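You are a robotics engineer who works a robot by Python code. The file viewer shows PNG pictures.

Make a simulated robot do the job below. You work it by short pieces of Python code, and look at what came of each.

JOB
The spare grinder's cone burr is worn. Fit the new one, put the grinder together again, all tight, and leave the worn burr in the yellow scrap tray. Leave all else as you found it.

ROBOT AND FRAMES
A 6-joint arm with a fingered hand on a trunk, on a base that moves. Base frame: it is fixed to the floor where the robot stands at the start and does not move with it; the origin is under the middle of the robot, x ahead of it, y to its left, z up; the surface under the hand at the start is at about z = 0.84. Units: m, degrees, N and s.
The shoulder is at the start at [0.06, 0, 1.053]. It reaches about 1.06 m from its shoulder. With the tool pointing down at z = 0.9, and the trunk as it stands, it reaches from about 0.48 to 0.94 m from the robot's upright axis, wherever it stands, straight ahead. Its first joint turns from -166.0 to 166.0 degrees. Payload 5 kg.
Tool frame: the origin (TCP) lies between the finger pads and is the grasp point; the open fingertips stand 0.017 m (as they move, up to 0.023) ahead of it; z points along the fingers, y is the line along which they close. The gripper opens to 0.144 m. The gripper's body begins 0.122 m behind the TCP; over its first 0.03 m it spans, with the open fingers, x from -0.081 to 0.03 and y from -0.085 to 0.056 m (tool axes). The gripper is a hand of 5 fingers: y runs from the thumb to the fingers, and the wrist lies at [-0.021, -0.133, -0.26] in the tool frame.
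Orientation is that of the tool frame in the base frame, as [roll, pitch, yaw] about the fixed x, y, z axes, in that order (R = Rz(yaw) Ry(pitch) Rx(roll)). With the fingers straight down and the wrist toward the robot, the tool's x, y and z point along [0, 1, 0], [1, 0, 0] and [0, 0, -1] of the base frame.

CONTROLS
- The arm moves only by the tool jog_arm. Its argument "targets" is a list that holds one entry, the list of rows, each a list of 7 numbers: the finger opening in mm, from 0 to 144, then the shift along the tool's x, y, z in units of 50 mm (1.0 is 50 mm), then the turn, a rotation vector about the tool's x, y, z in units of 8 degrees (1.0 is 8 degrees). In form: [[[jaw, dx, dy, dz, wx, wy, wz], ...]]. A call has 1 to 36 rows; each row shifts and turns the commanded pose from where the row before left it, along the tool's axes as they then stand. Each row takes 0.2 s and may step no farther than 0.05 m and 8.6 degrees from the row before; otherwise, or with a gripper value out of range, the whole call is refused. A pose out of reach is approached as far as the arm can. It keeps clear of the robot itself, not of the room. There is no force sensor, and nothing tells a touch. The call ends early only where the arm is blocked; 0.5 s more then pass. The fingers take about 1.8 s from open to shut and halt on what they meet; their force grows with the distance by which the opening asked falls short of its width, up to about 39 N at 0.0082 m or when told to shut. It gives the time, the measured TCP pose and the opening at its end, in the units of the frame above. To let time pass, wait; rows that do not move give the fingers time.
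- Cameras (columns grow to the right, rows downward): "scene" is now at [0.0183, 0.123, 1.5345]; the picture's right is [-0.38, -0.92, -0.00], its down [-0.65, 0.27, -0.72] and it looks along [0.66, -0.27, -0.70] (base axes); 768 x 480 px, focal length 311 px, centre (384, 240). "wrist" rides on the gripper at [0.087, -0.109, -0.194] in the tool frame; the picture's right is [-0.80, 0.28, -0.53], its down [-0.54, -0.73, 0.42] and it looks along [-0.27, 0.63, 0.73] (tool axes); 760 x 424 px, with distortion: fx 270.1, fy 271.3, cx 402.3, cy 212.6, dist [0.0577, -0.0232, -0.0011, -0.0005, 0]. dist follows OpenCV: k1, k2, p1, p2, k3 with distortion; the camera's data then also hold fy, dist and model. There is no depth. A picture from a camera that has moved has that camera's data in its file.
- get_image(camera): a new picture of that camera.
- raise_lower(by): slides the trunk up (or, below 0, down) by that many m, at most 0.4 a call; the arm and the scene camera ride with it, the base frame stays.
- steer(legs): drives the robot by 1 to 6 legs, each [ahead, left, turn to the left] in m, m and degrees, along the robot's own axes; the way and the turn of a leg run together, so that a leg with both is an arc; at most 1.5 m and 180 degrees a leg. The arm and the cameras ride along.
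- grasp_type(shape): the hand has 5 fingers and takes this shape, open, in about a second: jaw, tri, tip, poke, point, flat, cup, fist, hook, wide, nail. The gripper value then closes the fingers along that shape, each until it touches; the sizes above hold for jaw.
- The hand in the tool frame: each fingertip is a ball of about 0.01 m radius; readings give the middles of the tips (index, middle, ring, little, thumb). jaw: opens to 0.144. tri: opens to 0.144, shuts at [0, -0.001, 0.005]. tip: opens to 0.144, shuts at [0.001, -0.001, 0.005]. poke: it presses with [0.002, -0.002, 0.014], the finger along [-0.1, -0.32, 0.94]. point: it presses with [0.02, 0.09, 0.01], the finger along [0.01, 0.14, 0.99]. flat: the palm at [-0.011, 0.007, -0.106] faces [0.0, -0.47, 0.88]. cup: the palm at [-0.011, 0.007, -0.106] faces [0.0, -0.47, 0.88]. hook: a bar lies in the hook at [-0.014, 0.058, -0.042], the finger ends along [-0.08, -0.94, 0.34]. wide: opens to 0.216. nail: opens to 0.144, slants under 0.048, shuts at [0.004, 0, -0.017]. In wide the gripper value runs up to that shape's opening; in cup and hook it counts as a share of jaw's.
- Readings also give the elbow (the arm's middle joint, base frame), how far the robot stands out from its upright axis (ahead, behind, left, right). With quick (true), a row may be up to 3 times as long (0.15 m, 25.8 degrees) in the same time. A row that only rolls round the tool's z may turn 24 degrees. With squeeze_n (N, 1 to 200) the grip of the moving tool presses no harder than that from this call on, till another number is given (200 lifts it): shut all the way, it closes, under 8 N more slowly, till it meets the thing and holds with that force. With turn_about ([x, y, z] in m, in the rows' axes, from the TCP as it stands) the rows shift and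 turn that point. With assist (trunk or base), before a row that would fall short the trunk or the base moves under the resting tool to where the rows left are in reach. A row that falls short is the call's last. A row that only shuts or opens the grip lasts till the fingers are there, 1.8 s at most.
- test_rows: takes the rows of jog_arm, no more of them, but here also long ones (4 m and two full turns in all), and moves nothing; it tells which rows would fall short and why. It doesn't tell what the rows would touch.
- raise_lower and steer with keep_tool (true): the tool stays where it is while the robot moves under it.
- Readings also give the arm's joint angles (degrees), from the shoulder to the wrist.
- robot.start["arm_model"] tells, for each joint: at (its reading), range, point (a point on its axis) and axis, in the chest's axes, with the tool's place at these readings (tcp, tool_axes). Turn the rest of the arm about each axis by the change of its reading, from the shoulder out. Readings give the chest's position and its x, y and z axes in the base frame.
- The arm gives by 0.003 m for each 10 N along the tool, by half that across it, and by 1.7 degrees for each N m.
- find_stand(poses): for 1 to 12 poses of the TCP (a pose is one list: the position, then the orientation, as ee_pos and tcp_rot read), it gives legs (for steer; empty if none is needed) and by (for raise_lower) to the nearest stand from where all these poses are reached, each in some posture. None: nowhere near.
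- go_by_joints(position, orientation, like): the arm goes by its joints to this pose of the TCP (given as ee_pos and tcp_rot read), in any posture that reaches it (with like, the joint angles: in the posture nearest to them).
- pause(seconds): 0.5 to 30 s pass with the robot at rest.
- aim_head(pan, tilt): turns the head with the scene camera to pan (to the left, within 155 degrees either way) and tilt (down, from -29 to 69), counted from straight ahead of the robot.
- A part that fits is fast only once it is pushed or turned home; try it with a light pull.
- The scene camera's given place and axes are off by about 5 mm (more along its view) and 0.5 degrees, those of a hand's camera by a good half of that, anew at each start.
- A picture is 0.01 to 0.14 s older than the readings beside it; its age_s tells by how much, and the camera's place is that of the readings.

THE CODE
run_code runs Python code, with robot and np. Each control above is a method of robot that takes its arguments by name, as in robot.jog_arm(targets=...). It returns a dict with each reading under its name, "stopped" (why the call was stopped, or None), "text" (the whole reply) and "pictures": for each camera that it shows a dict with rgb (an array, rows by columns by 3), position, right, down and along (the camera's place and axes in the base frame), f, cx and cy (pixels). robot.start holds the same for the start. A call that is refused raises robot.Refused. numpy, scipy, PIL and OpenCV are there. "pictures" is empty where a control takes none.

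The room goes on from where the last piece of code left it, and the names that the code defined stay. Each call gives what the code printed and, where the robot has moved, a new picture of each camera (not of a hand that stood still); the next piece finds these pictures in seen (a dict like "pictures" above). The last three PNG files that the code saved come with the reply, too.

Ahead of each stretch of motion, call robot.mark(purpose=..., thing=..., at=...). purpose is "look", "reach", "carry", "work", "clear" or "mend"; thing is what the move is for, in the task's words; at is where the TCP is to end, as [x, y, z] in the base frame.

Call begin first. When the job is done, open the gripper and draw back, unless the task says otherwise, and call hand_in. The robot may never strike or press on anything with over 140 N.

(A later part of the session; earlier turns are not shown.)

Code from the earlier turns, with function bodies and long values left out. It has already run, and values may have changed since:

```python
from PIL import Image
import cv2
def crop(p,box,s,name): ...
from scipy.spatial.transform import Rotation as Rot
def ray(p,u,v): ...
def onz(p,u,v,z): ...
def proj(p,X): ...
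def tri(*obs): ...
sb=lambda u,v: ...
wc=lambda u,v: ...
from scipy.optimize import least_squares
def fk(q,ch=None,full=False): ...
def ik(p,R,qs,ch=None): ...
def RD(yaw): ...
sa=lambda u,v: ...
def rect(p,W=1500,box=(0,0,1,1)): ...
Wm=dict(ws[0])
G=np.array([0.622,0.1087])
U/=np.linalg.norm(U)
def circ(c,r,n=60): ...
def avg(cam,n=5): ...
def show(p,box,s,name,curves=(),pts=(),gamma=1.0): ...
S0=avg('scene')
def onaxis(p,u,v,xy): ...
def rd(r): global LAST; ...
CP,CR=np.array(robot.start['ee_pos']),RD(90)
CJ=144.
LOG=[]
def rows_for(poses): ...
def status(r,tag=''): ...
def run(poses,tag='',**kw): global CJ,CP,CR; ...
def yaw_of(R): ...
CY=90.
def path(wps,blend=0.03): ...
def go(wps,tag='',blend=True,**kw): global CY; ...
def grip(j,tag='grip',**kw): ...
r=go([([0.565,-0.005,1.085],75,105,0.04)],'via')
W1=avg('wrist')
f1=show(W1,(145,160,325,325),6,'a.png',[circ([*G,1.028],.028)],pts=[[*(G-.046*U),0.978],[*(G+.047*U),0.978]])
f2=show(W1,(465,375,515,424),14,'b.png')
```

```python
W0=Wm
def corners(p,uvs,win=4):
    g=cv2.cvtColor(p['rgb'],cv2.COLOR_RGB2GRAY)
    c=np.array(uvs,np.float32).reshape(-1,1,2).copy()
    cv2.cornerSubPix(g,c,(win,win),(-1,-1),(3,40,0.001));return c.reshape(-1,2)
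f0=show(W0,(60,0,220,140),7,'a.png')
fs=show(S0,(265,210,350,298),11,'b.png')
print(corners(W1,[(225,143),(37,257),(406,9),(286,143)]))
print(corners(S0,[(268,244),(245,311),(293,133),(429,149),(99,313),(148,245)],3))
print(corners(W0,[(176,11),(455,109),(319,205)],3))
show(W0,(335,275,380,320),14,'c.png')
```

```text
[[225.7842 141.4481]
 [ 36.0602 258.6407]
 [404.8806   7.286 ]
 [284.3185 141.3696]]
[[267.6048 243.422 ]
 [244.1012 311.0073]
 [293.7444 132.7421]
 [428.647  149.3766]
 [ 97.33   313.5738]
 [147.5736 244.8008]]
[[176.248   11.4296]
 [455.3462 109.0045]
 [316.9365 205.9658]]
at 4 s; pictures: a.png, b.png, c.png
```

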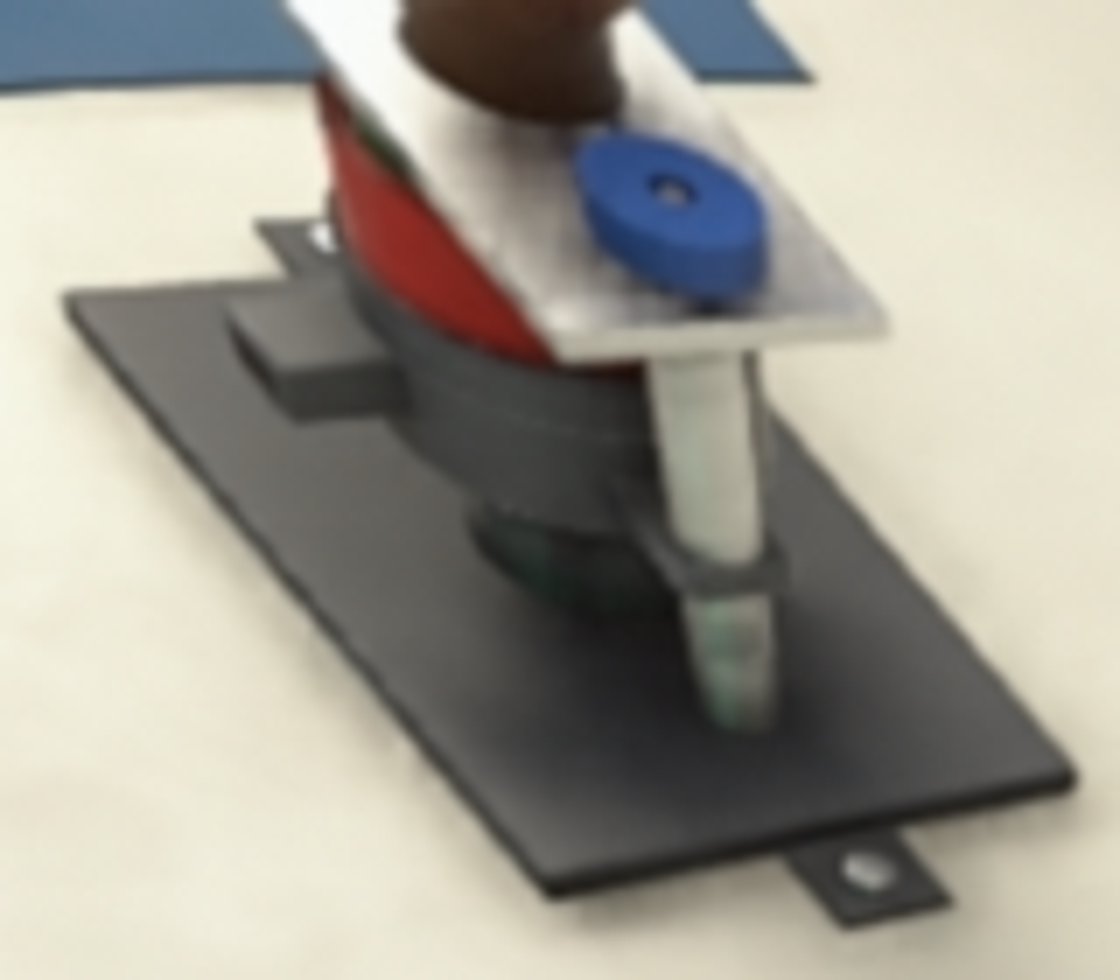

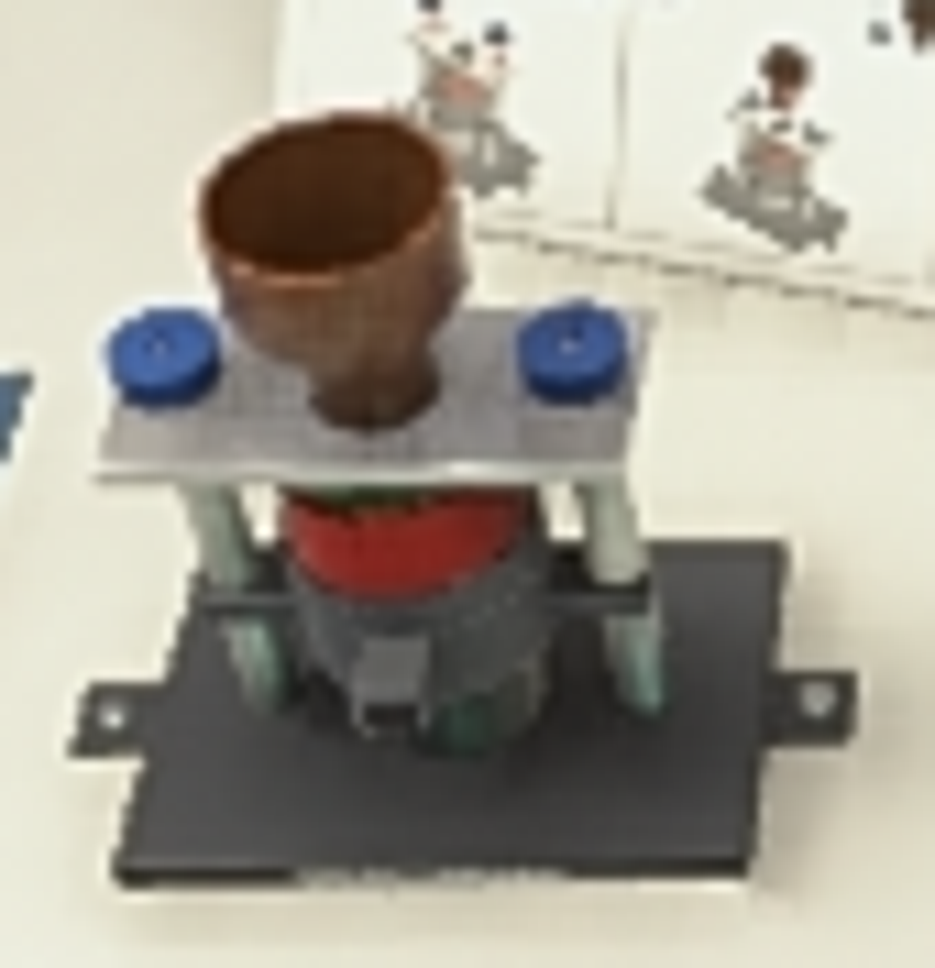

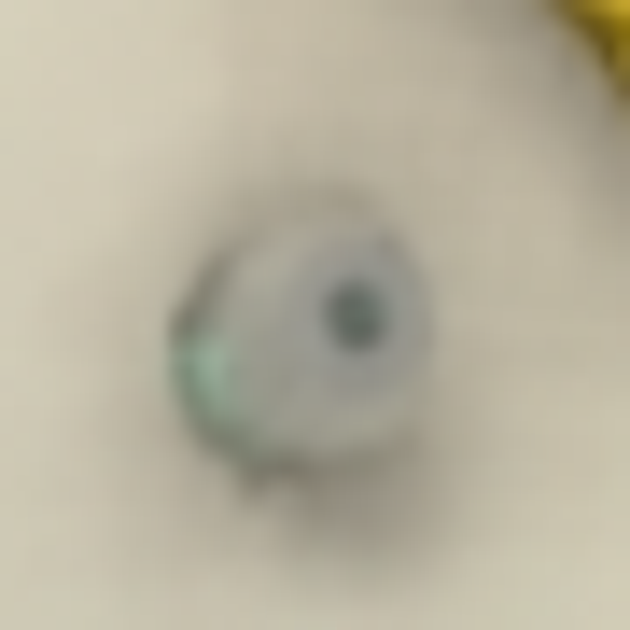

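```python
fb=lambda u,v:(335+(u+.5)/14-.5,275+(v+.5)/14-.5)
VIEWS={'S0':S0,'W0':W0,'W1':W1}
OBS=[]
def ob(view,f,**k):
    for n,uv in k.items(): OBS.append((view,n,np.array(f(*uv) if f else uv,float)))
ob('W0',f0,nutR=(672,188),screwR=(869,871),tabRf=(845,928),tabRb=(955,904),tabLf=(252,220),bFL=(62,296),bFR=(548,882),bBR=(1078,770),pFR=(556,337),pBR=(888,314),matBR=(818,81))
ob('W0',fb,burr=(356,316))
ob('W0',None,bdTR=(455.35,109.0))
ob('W1',f1,nutR=(912,487),nutL=(445,156),screwR=(921,778),screwL=(236,319),tabRf=(921,842),tabRb=(980,764),tabLf=(149,333),bFL=(53,530),bFR=(720,948),bBR=(1015,578),pFR=(858,669),pBR=(1032,459),pFL=(236,245),pBL=(487,67))
ob('W1',f2,burr=(436,375))
ob('W1',None,matBR=(225.8,141.45),matFR=(36.06,258.64),bdTL=(404.9,7.3))
ob('S0',fs,nutR=(570,343),nutL=(158,345),screwR=(818,698),screwL=(112,716),bFL=(113,872),bFR=(750,862),bBR=(787,540),pFR=(624,464),pBR=(656,311),pFL=(97,466),tabRf=(852,742),tabRb=(857,673))
ob('S0',None,matBR=(267.6,243.4),matFR=(244.1,311.0),bdTL=(293.7,132.7),bdTR=(428.65,149.4))
ob('S0',lambda u,v:(430+u/10-.5,210+v/10-.5),burr=(463,490))
def corr(p,d=None):
    if d is None: d=DW if 'dist' in p else DS
    M=np.c_[p['right'],p['down'],p['along']];u,_,vt=np.linalg.svd(M);M=u@vt
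    q=dict(p);q['position']=np.array(p['position'])+M@d[:3]
    M=M@Rot.from_rotvec(d[3:6]).as_matrix();q['right'],q['down'],q['along']=M.T
    return q
DW=np.zeros(6);DS=np.zeros(6);EXTRA=[]
def BA(verbose=True):
    global DW,DS,PTS
    names=[n for n in dict.fromkeys(o[1] for o in OBS) if sum(o[1]==n for o in OBS)>1]
    vs=list(VIEWS);ob_=[o for o in OBS if o[1] in names]
    X0=np.array([tri(*[(corr(VIEWS[v]),*uv) for v,m,uv in ob_ if m==n])[0] for n in names])
    nv=len(vs)
    def f(x,det=False):
        dw,ds=x[:6],x[6:12];dv=x[12:12+6*nv].reshape(-1,6);X=dict(zip(names,x[12+6*nv:].reshape(-1,3)))
        res=[]
        for i,v in enumerate(vs):
            c=corr(VIEWS[v],(dw if 'dist' in VIEWS[v] else ds)+dv[i]);oo=[o for o in ob_ if o[0]==v]
            if not oo: continue
            e=proj(c,np.array([X[o[1]] for o in oo])).reshape(-1,2)-np.array([o[2] for o in oo]);res.append(e.ravel()/0.4)
            if det: print(v,'rms px',np.sqrt((e**2).mean()).round(2),[(o[1],k.round(1).tolist()) for o,k in zip(oo,e) if np.abs(k).max()>0.9])
        res+=[dw[:3]/.003,dw[3:]/np.radians(.3),ds[:3]/.006,ds[3:]/np.radians(.5),dv[:,:3].ravel()/.0004,dv[:,3:].ravel()/np.radians(.07)]
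        for g in EXTRA: res.append(np.atleast_1d(g(X,dw)))
        return np.concatenate(res)
    r=least_squares(f,np.r_[DW,DS,np.zeros(6*nv),X0.ravel()],x_scale=1e-3,loss='soft_l1',f_scale=2)
    DW,DS=r.x[:6],r.x[6:12];PTS=dict(zip(names,r.x[12+6*nv:].reshape(-1,3)))
    sd=np.sqrt(np.diag(np.linalg.inv(r.jac.T@r.jac)))
    if verbose:
        f(r.x,True);print('DW',DW[:3]*1e3,np.degrees(DW[3:]),'sd',sd[:3]*1e3);print('DS',DS[:3]*1e3,np.degrees(DS[3:]))
        for n,s in zip(names,sd[12+6*nv:].reshape(-1,3)): print(n,PTS[n],(s*1e3).round(1))
BA()
```

```text
S0 rms px 0.19 []
W0 rms px 0.1 []
W1 rms px 0.11 []
DW [1.1744 0.9268 1.3261] [ 0.0081  0.1029 -0.0342] sd [2.7387 2.6491 2.7305]
DS [-3.3428 -0.1636 -4.1664] [-0.0549  0.2733  0.1656]
nutR [0.6113 0.0649 0.9763] [2.7 2.8 3.5]
screwR [0.5945 0.0239 0.8438] [2.9 3.  3.9]
tabRf [0.5807 0.019  0.8397] [3.  3.  3.8]
tabRb [0.6019 0.0102 0.8398] [2.9 3.  3.9]
tabLf [0.6547 0.2069 0.8418] [3.1 3.3 4.5]
bFL [0.6075 0.2021 0.8459] [3.1 3.2 4.3]
bFR [0.5499 0.0558 0.8441] [3.  3.1 3.8]
bBR [0.6494 0.0153 0.847 ] [2.9 3.  4. ]
pFR [0.5812 0.0621 0.9603] [2.7 2.8 3.5]
pBR [0.6307 0.042  0.9613] [2.7 2.8 3.6]
matBR [0.8025 0.1954 0.8393] [3.3 3.2 4.8]
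burr [ 0.4745 -0.3584  0.8645] [3.1 2.8 4.2]
bdTR [ 0.7174 -0.3074  1.1024] [5.3 2.7 4.4]
nutL [0.6465 0.1536 0.9763] [3.3 2.9 4.7]
screwL [0.6643 0.1951 0.8395] [3.4 3.3 5.3]
pFL [0.6245 0.1746 0.9652] [3.1 3.  4.4]
matFR [0.5709 0.2869 0.8396] [3.3 3.5 4.4]
bdTL [0.9862 0.0252 1.0958] [18.7  3.7  7.8]
at 4 s; pictures: none, as the robot has not moved
```

```python
def sph(p,c,r,n=40):
    d=np.array(c)-p['position'];d/=np.linalg.norm(d);a=np.cross(d,[0,0,1.]);a/=np.linalg.norm(a);b=np.cross(d,a)
    t=np.linspace(0,2*np.pi,n)[:,None];return c+r*(np.cos(t)*a+np.sin(t)*b)
def tips(r=None):
    r=r or LAST;p,R=np.array(r['ee_pos']),Rot.from_euler('xyz',r['tcp_rot'],degrees=True).as_matrix()
    return [p+R@np.array(t) for t in r['fingertips']]
w=corr(W1);tp=tips()
show(w,(335,170,470,390),5,'a.png',[sph(w,tp[i],.01) for i in (0,1,4)],pts=[tp[i] for i in (0,1,4)],gamma=0.6)
G=(PTS['nutR'][:2]+PTS['nutL'][:2])/2
show(w,(145,160,325,325),6,'b.png',[circ([*G,1.025],.028)])
```

```text
at 4 s; pictures: a.png, b.png
```

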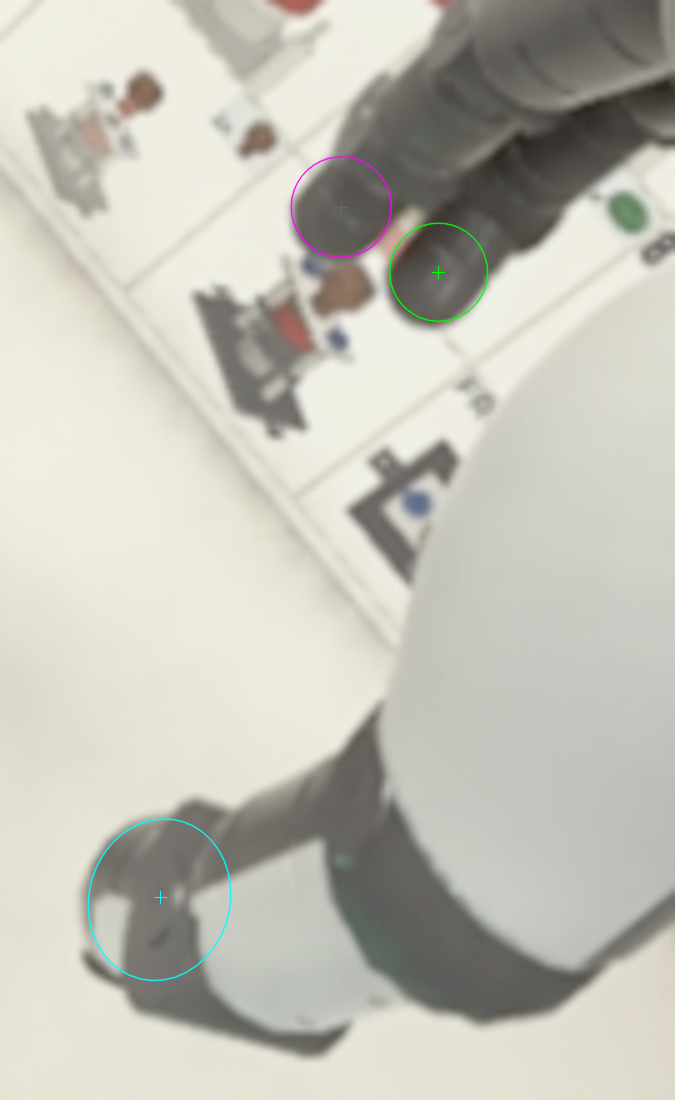

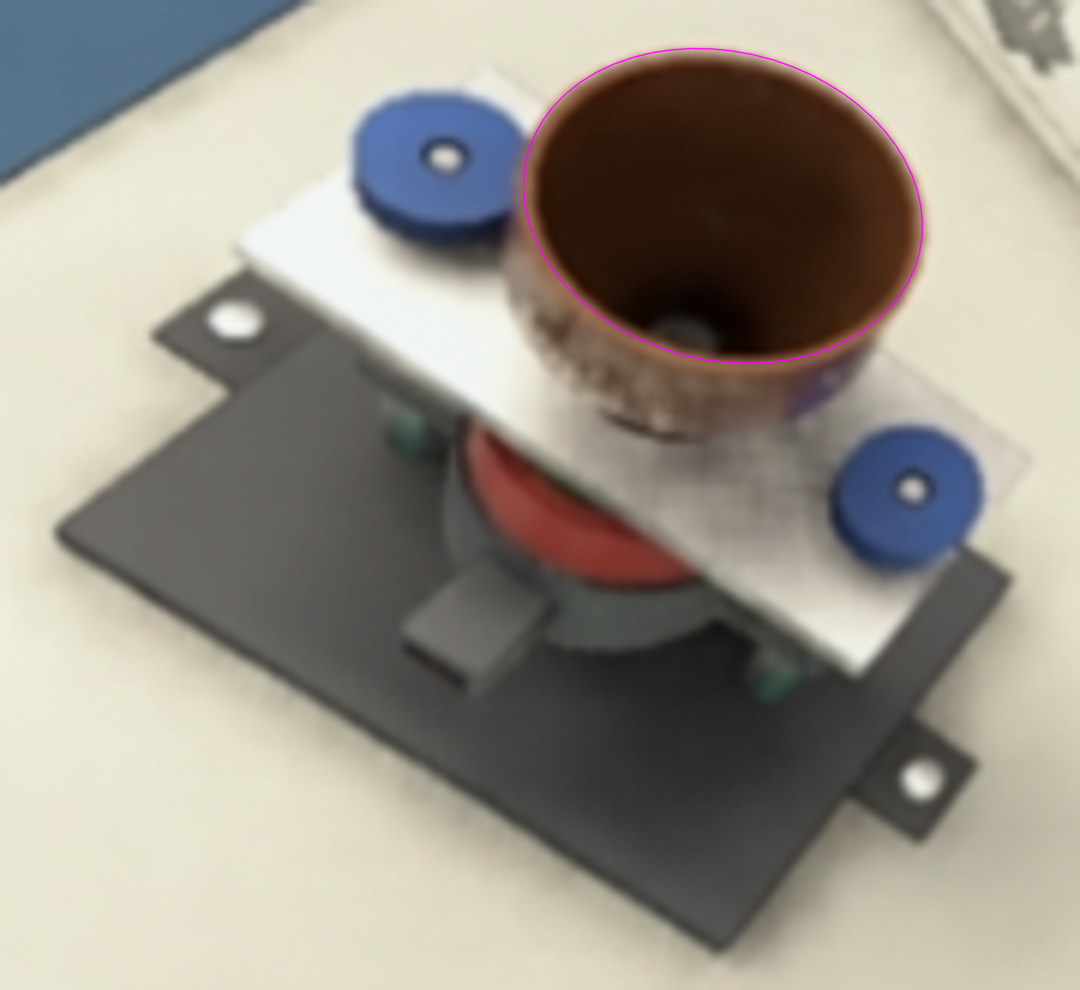

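```python
YG=68.0;U=np.array([np.cos(np.radians(YG)),np.sin(np.radians(YG))]);N=np.array([U[1],-U[0]])
r=go([([*G,1.06],YG,85,0.04),([*G,1.018],YG,80,0.02)],'at hopper')
W2=avg('wrist')
r=grip(0,squeeze_n=12);print(r['fingertips'])
W2g=avg('wrist')
w=corr(W2g);tp=tips()
show(w,(310,190,480,370),6,'a.png',[circ([*G,1.024],.0283)]+[sph(w,tp[i],.01) for i in (0,1,4)],gamma=0.7)
f2_=show(W2,(290,200,480,390),6,'b.png',gamma=0.8)
```

```text
at hopper t 6.8 pos [0.6295 0.1084 1.0195] err mm [ 0.6 -0.9  1.5] rot err [ 0.08  0.19 -0.2 ] yaw 67.8 grip 0.0802 
grip t 8.7 pos [0.6295 0.1085 1.0193] err mm [ 0.6 -0.8  1.3] rot err [ 0.08  0.19 -0.2 ] yaw 67.8 grip 0.0494 
[[0.0114, 0.0338, 0.0062], [-0.012, 0.0326, 0.0055], [-0.035, -0.0103, -0.0853], [-0.0499, -0.0104, -0.094], [0.0007, -0.0379, 0.0034]]
at 9 s; pictures: scene, wrist, a.png, b.png
```

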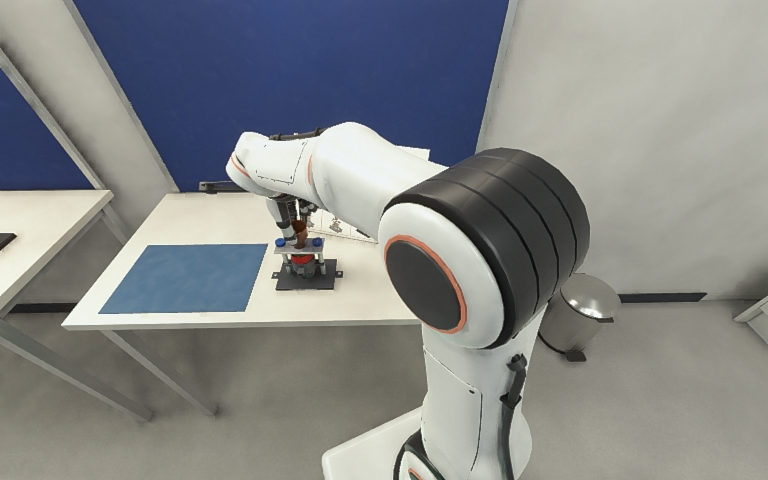

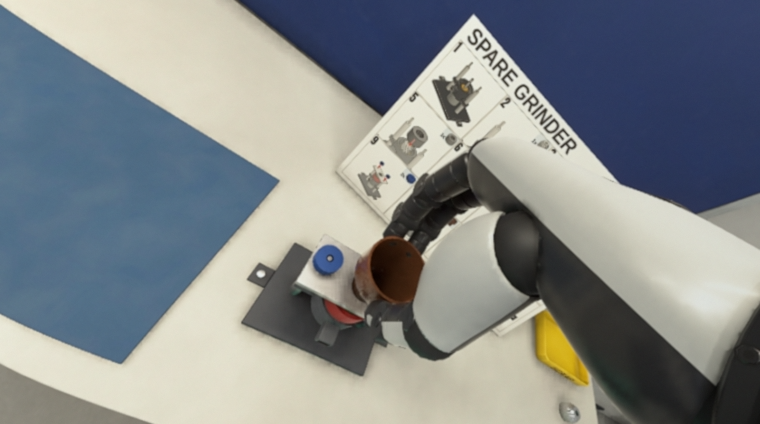

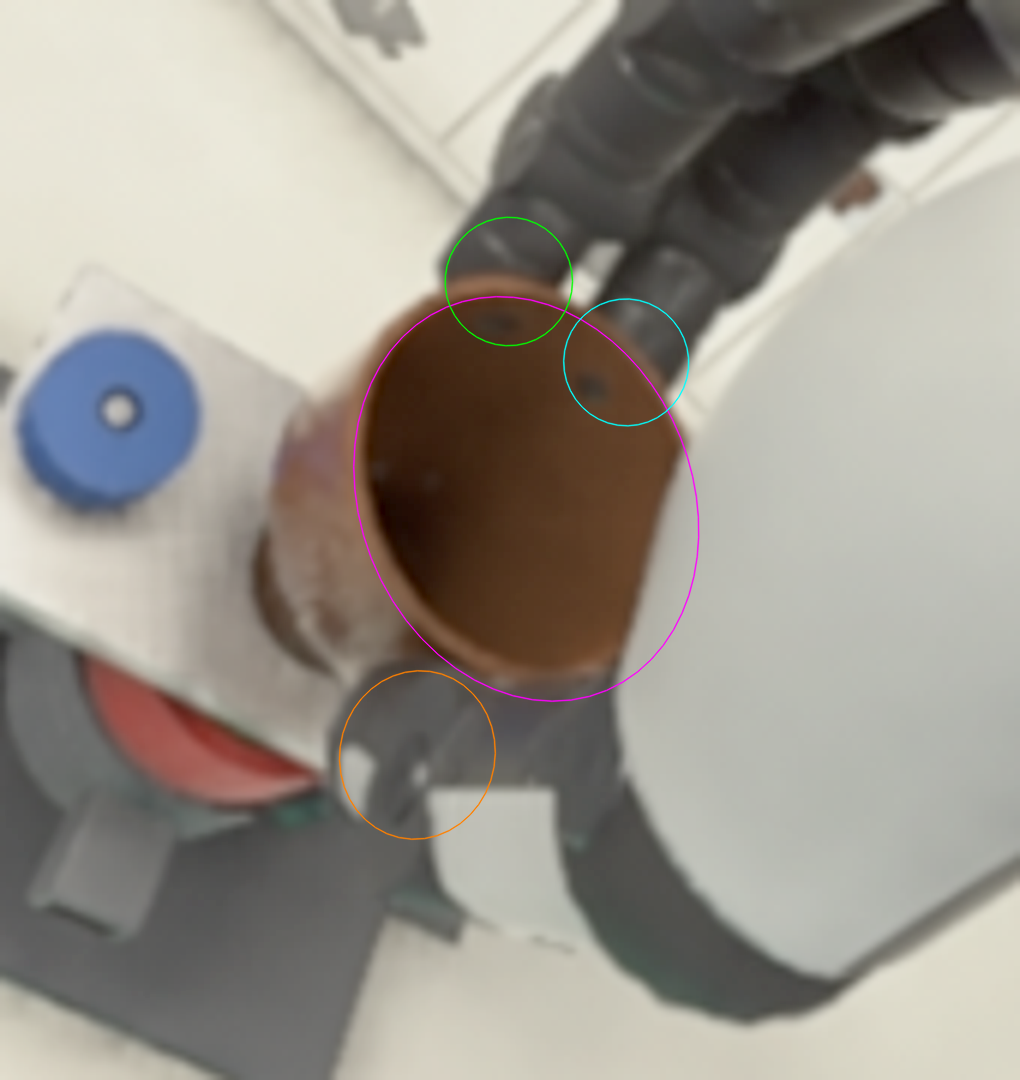

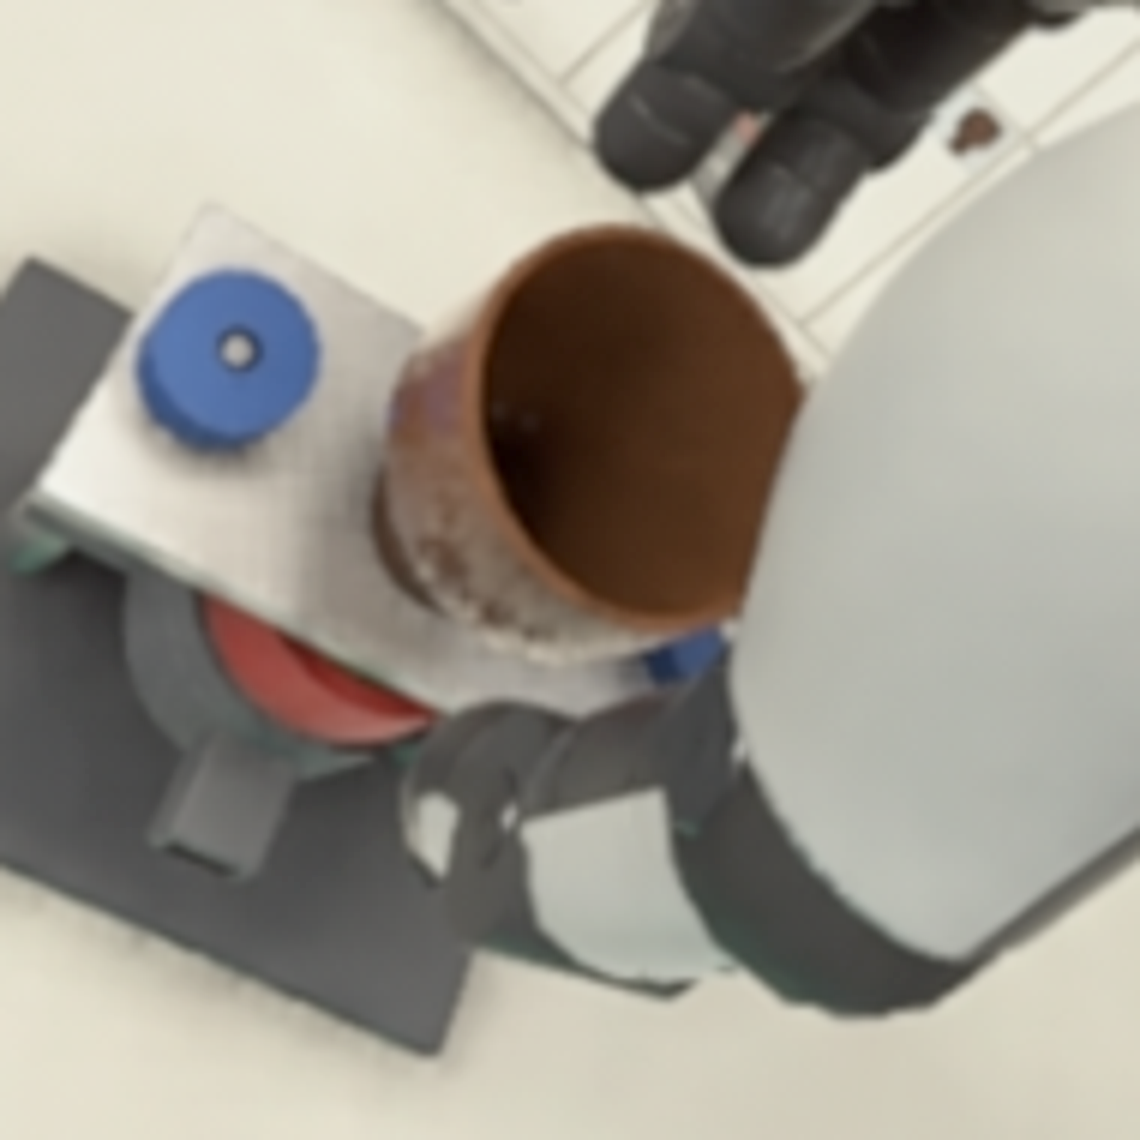

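```python
REC={}
REC['hopper']=dict(cp=CP.copy(),meas=np.array(LAST['ee_pos']),tips=LAST['fingertips'],W=W2g,Wopen=W2)
robot.mark(purpose='carry',thing='hopper of the spare grinder',at=[0.76,0.30,0.91])
r=go([([*G,1.030],YG,0,0.006)],'lift',blend=False);print(r['fingertips'])
W3=avg('wrist');S3=avg('scene')
show(W3,(290,200,480,390),6,'a.png',gamma=0.8)
show(S3,(265,200,350,298),10,'b.png');
```

```text
lift t 9.5 pos [0.6295 0.1094 1.0292] err mm [ 0.6  0.1 -0.8] rot err [ 0.08  0.19 -0.2 ] yaw 67.8 grip 0.0494 
[[0.0136, 0.0331, 0.006], [-0.012, 0.0326, 0.0055], [-0.0346, -0.0073, -0.0922], [-0.0515, -0.008, -0.0993], [0.0007, -0.0379, 0.0034]]
at 10 s; pictures: scene, wrist, a.png, b.png
```

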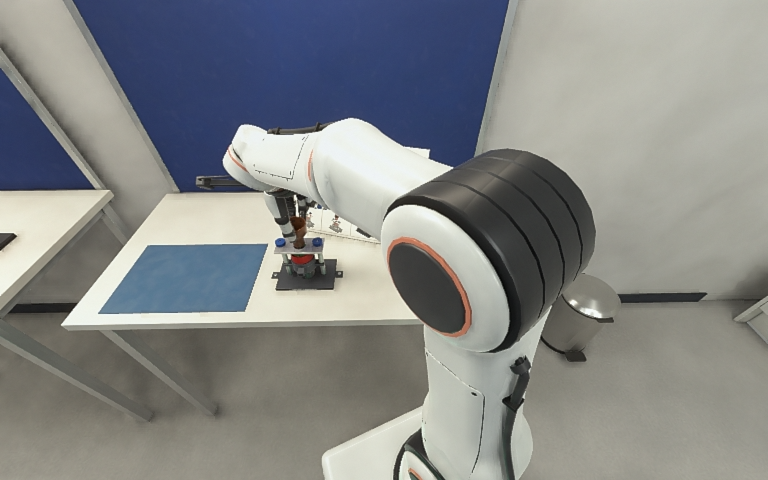

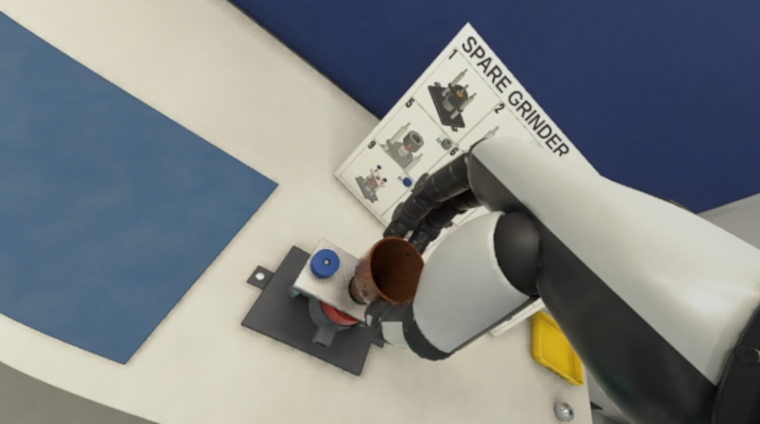

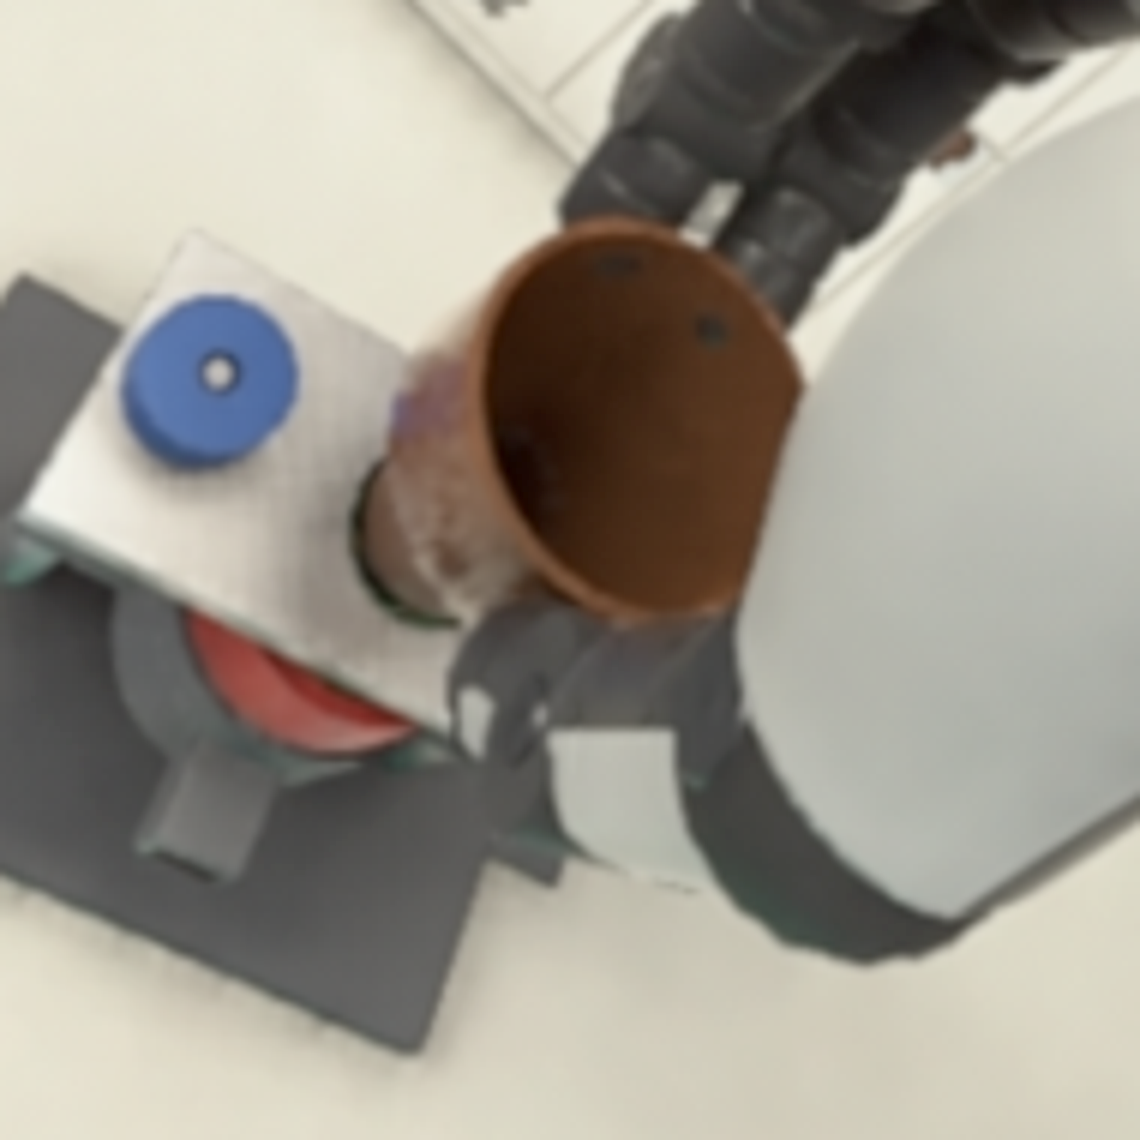

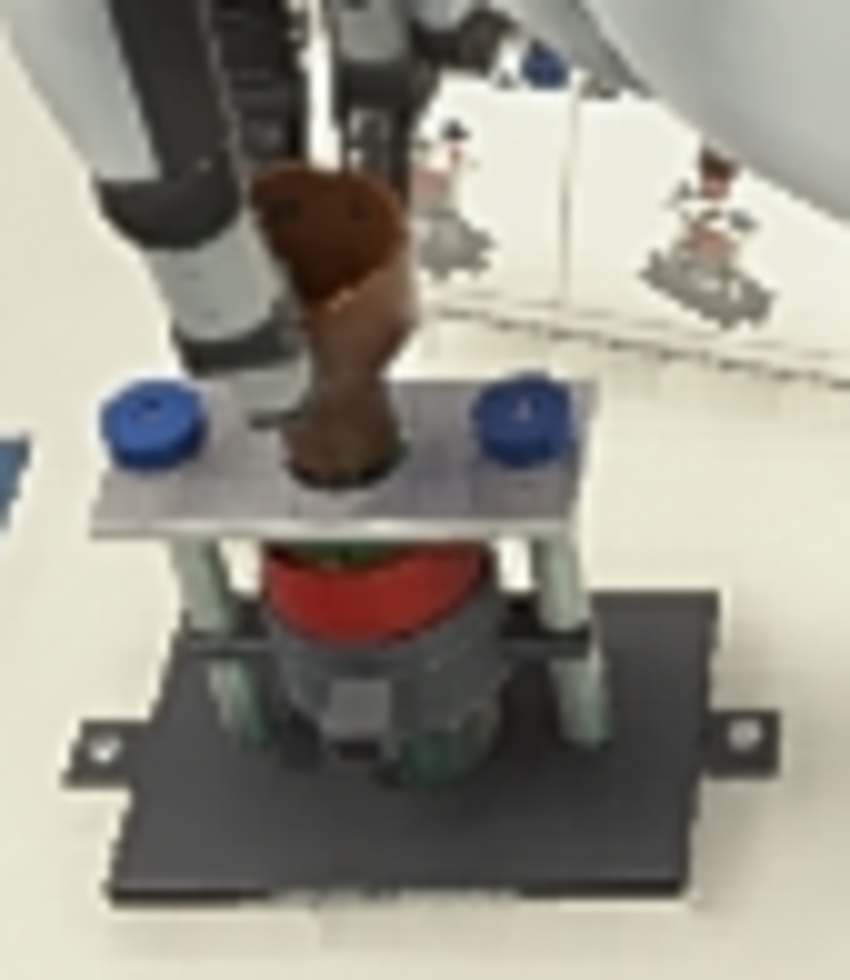

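```python
def camtool(w,r):
    p,R=np.array(r['ee_pos']),Rot.from_euler('xyz',r['tcp_rot'],degrees=True).as_matrix()
    return R.T@(w['position']-p),R.T@np.c_[w['right'],w['down'],w['along']]
for w,r in ((robot.start['pictures']['wrist'],robot.start),(W1,LOG[0][3]),(W2,LOG[1][3]),(W2g,LOG[2][3]),(W3,LOG[3][3]),(seen['wrist'],LOG[3][3])):
    a,b=camtool(w,r);print(w['position'],a,np.degrees(Rot.from_matrix(b).as_rotvec()))
print([ (l[3]['chest position'],l[3]['joint angles']) for l in LOG])
def M(u,n): return G+u*U+n*N
for nm,(u,n,z) in dict(hop=(.41,-.065,.9),plate=(.295,-.065,.86),green=(.32,.055,.855),red=(.25,.055,.86),ring=(.18,.055,.86)).items():
    for y in (68,90,110):
        q,e=ik(np.r_[M(u,n),z],RD(y),LAST['joint angles']);print(nm,M(u,n),y,q.round(0),round(e,3))
fa=show(W2,(235,225,385,385),6,'a.png',gamma=0.8)
fb3=show(W3,(235,225,385,385),6,'b.png',gamma=0.8)
```

```text
[ 0.3084 -0.2126  1.3032] [ 0.086  -0.1081 -0.194 ] [-34.923   45.9671 142.2544]
[0.4826 0.1077 1.2781] [ 0.0864 -0.1089 -0.1923] [-35.1048  45.8862 142.3426]
[0.5633 0.2304 1.2141] [ 0.0879 -0.1081 -0.1942] [-35.0916  45.7756 142.1755]
[0.5635 0.2305 1.2139] [ 0.088  -0.1079 -0.1942] [-35.0995  45.754  142.1872]
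[0.5626 0.2302 1.2249] [ 0.0866 -0.1083 -0.1953] [-34.9777  45.7988 142.0355]
[0.5626 0.2302 1.2249] [ 0.0866 -0.1083 -0.1953] [-34.9777  45.7988 142.0355]
[([0.0008, 0.0009, 1.0534], [-1.3, -12.3, 0.0, 116.2, -27.5, 48.0, 11.8]), ([0.0013, 0.0012, 1.0534], [-17.4, 4.2, 0.0, 108.4, -47.1, 49.7, 46.8]), ([0.0013, 0.0013, 1.0533], [-17.4, 4.2, 0.0, 108.4, -47.1, 49.7, 46.8]), ([0.0013, 0.0013, 1.0533], [-17.5, 3.8, 0.0, 107.3, -46.7, 51.3, 45.2])]
hop [0.7222 0.5138] 68 [-46.  76.   0.  12. -63.  94.  42.] 0.0
hop [0.7222 0.5138] 90 [-43.  56.   0.  47. -48.  61.  41.] 0.0
hop [0.7222 0.5138] 110 [-39.  52.   0.  55. -30.  46.  18.] 0.0
plate [0.6792 0.4071] 68 [-42.  44.   0.  74. -59.  61.  71.] 0.0
plate [0.6792 0.4071] 90 [-38.  39.   0.  83. -51.  40.  58.] 0.0
plate [0.6792 0.4071] 110 [-34.  37.   0.  87. -29.  26.  26.] 0.0
green [0.7998 0.3854] 68 [-34.  62.   0.  43. -55.  68.  53.] 0.0
green [0.7998 0.3854] 90 [-31.  55.   0.  56. -41.  46.  36.] 0.0
green [0.7998 0.3854] 110 [-27.  53.   0.  59. -18.  36.   4.] 0.0
red [0.7736 0.3205] 68 [-31.  49.   0.  66. -55.  57.  61.] 0.0
red [0.7736 0.3205] 90 [-27.  44.   0.  74. -41.  37.  40.] 0.0
red [0.7736 0.3205] 110 [-23.  43.   0.  76. -12.  28.  -0.] 0.0
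ring [0.7473 0.2556] 68 [-27.  39.   0.  82. -56.  48.  66.] 0.0
ring [0.7473 0.2556] 90 [-23.  36.   0.  88. -41.  29.  42.] 0.0
ring [0.7473 0.2556] 110 [-18.  36.   0.  88.  -3.  22. -10.] 0.0
at 10 s; pictures: a.png, b.png
```

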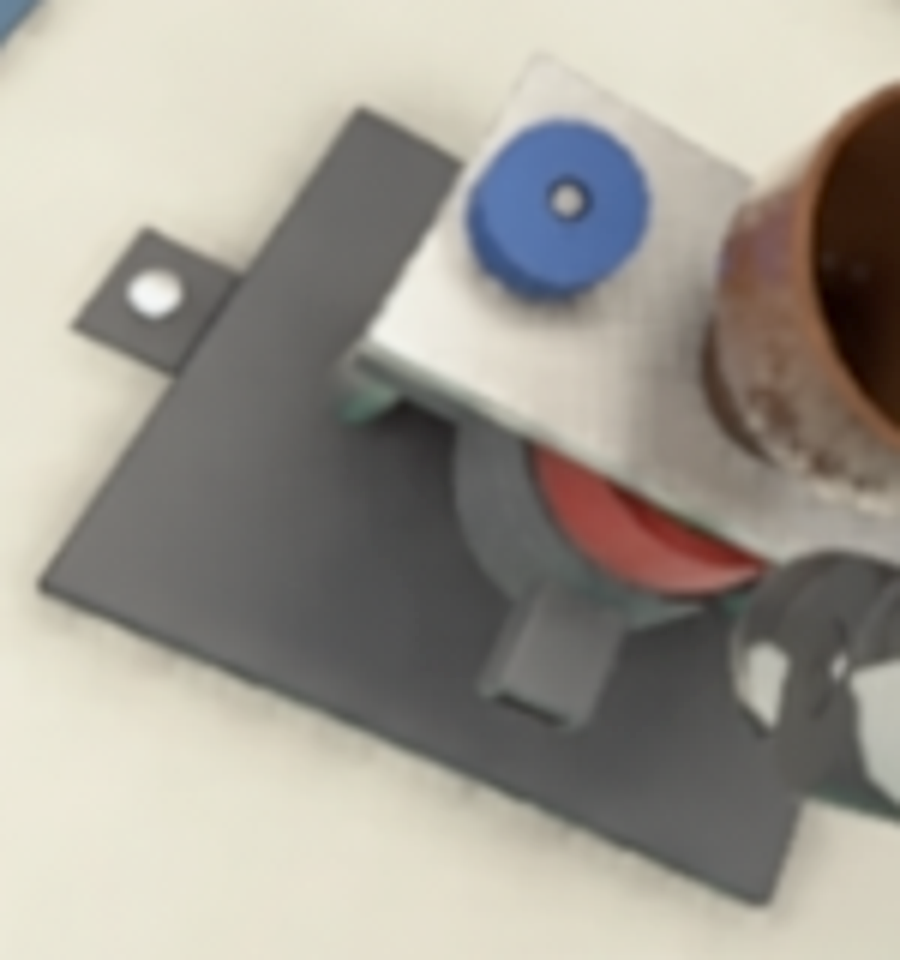

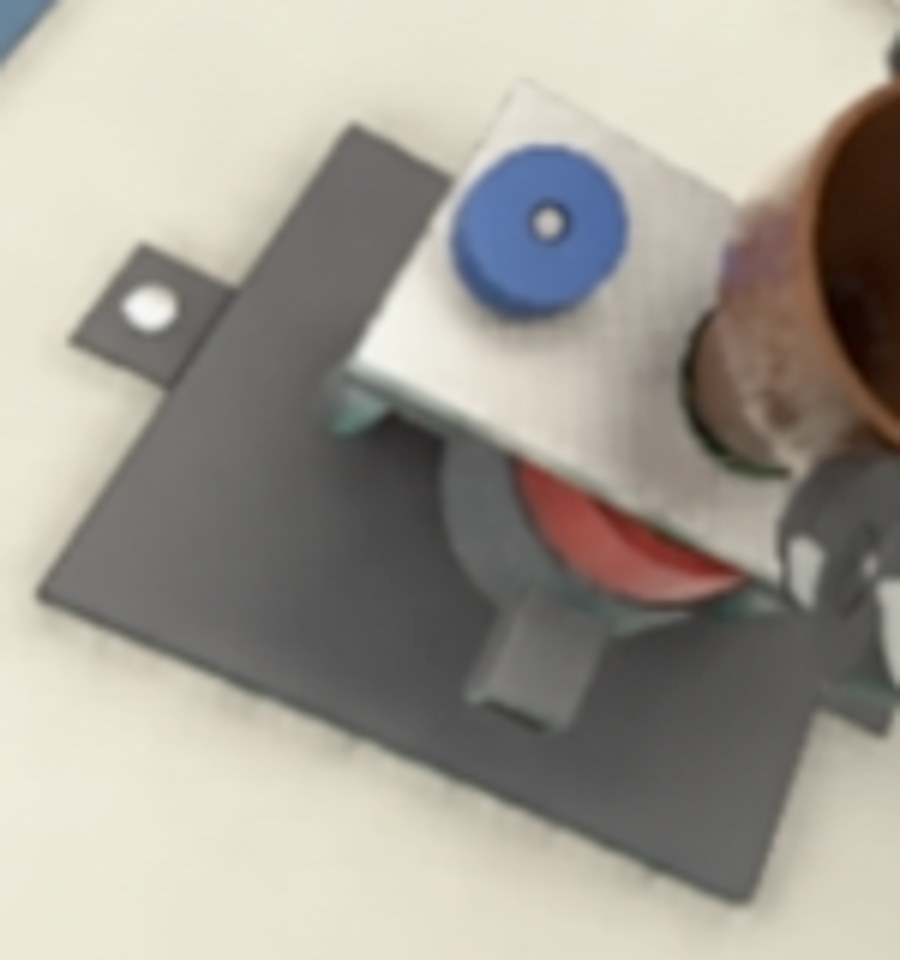

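```python
VIEWS.update(W2=W2,W3=W3)
ob('W2',fa,nutL=(567,200),screwL=(156,294),tabLf=(70,326),tabLb=(146,226),bFL=(38,581),bFR=(765,903),bBL=(360,104),pBL=(539,51),pFL=(368,341))
ob('W3',fb3,nutL=(548,221),screwL=(150,308),tabLf=(68,340),tabLb=(142,242),bFL=(36,592),bFR=(745,903),bBL=(352,121),pBL=(521,76),pFL=(354,363),tabRf=(885,737))
c=corners(W2,[(279,180),(122,363),(474,14)]);ob('W2',None,matBR=c[0],matFR=c[1],bdTL=c[2])
c=corners(W3,[(279,183),(126,364),(468,23)]);ob('W3',None,matBR=c[0],matFR=c[1],bdTL=c[2])
BA()
for w,l in ((W1,LOG[0]),(W2,LOG[1]),(W2g,LOG[2]),(W3,LOG[3])):
    print(l[2].T@(w['position']-l[1]),np.degrees(Rot.from_matrix(l[2].T@np.c_[w['right'],w['down'],w['along']]).as_rotvec()))
HP=M(.41,-.065)
wp=[([*G,1.065],YG,0,0.02),([*M(.2,-.04),1.05],90,0,0.04),([*HP,0.935],110,0,0.04)]
F=path(wp);t=robot.test_rows(targets=[rows_for([(f[:3],RD(f[3]),f[4]) for f in F])]);print(t['text'])
```

```text
S0 rms px 0.26 []
W0 rms px 0.1 []
W1 rms px 0.24 []
W2 rms px 0.17 []
W3 rms px 0.13 []
DW [1.7857 0.8251 1.9533] [0.0334 0.0208 0.1128] sd [2.7556 2.5988 2.7875]
DS [-3.3124 -0.7344 -3.9393] [-0.0754  0.2257  0.2488]
nutR [0.6125 0.0651 0.9763] [2.5 2.6 3.3]
screwR [0.5958 0.0245 0.8434] [2.7 2.7 3.6]
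tabRf [0.582  0.0194 0.8396] [2.7 2.7 3.5]
tabRb [0.6033 0.0107 0.8393] [2.7 2.7 3.6]
tabLf [0.6565 0.2079 0.8414] [2.7 2.8 3.6]
bFL [0.6092 0.2031 0.8455] [2.7 2.9 3.5]
bFR [0.5508 0.0559 0.8448] [2.8 2.8 3.4]
bBR [0.6509 0.0158 0.8465] [2.7 2.6 3.7]
pFR [0.5824 0.0623 0.9603] [2.6 2.6 3.3]
pBR [0.632  0.0422 0.9613] [2.5 2.5 3.4]
matBR [0.8047 0.1962 0.839 ] [2.6 2.7 3.9]
burr [ 0.4753 -0.3585  0.8628] [2.9 2.6 4. ]
bdTR [ 0.7197 -0.3084  1.101 ] [5.1 2.4 4.2]
nutL [0.6482 0.1539 0.976 ] [2.5 2.6 3.3]
screwL [0.664  0.1948 0.8434] [2.7 2.8 3.9]
pFL [0.628  0.1762 0.9605] [2.6 2.7 3.3]
pBL [0.6777 0.157  0.9619] [2.6 2.6 3.5]
matFR [0.5726 0.2885 0.8387] [2.9 3.1 3.7]
bdTL [0.972 0.027 1.102] [3.2 2.3 3.7]
tabLb [0.6796 0.1986 0.8365] [26.2  7.1 85.6]
bBL [0.7147 0.1608 0.8346] [28.7 12.9 72.4]
[ 0.0875 -0.1088 -0.1931] [-35.3088  45.6822 142.2688]
[ 0.0877 -0.1062 -0.1961] [-35.1296  45.4945 142.407 ]
[ 0.0879 -0.1061 -0.1959] [-35.1375  45.4729 142.4186]
[ 0.0873 -0.1068 -0.1949] [-35.0154  45.5182 142.2672]
every row is in reach
fingertips at the last pose, as now bent (base frame): [[0.75, 0.536, 0.93], [0.758, 0.513, 0.931], [0.728, 0.478, 1.029], [0.733, 0.461, 1.036], [0.687, 0.5, 0.932]]
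at 10 s; pictures: scene, wrist
```

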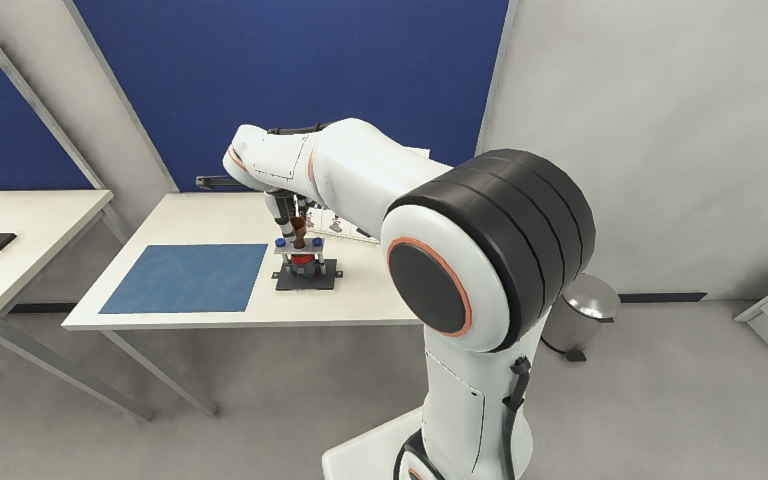

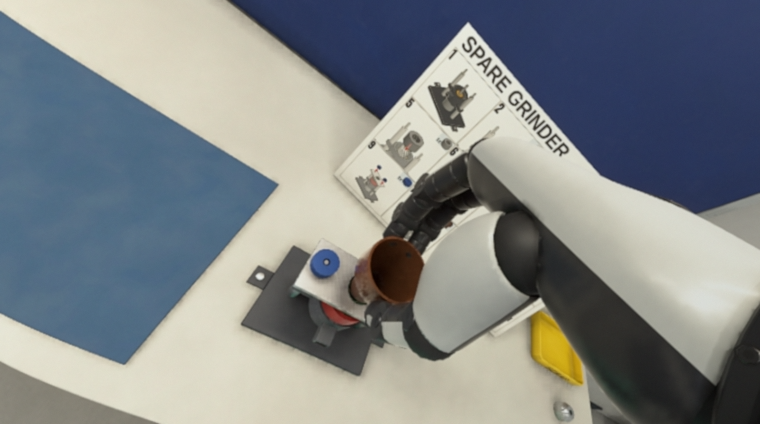

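```python
PAIRS=[(robot.start['pictures']['wrist'],robot.start),(W1,LOG[0][3]),(W2,LOG[1][3]),(W3,LOG[3][3])]
def handeye():
    global HC,HR
    HR=Rot.from_matrix([camtool(w,r)[1] for w,r in PAIRS]).mean().as_matrix()
    HC=np.mean([HR@(np.c_[w['right'],w['down'],w['along']].T@(w['position']-np.array(r['ee_pos']))) for w,r in PAIRS],0)
def tcp(w):
    Mx=np.c_[w['right'],w['down'],w['along']];u,_,vt=np.linalg.svd(Mx);R=u@vt@HR.T
    return w['position']-R@HC,R
def snap(n=4,pair=True):
    w=avg('wrist',n)
    if pair: PAIRS.append((w,{k:v for k,v in LAST.items() if k!='pictures'}));handeye()
    p,R=tcp(w);w['cp']=CP.copy();w['cy_']=CY;w['tips']=LAST['fingertips']
    print('  cam-tcp',p,'err mm',((p-CP)*1e3).round(1),'rot',np.degrees(Rot.from_matrix(R@CR.T).as_rotvec()).round(2))
    return w
handeye()
robot.mark(purpose='carry',thing='hopper of the spare grinder',at=[*HP,0.902])
wp[-1]=([*HP,0.92],110,0,0.04)
r=go(wp,'over mat')
W4=snap();S4=avg('scene')
p,R=tcp(W4);w=corr(W4)
show(W4,(320,220,460,340),8,'a.png',gamma=0.8)
print(proj(corr(S4),p))
```

```text
over mat t 13.2 pos [0.7213 0.513  0.9208] err mm [-0.9 -0.8  0.8] rot err [-0.03  0.09 -0.1 ] yaw 109.9 grip 0.0493 
  cam-tcp [0.7213 0.5131 0.919 ] err mm [-1.  -0.7 -1. ] rot [-0.03  0.11 -0.05]
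[136.6971 276.4772]
at 13 s; pictures: scene, wrist, a.png
```

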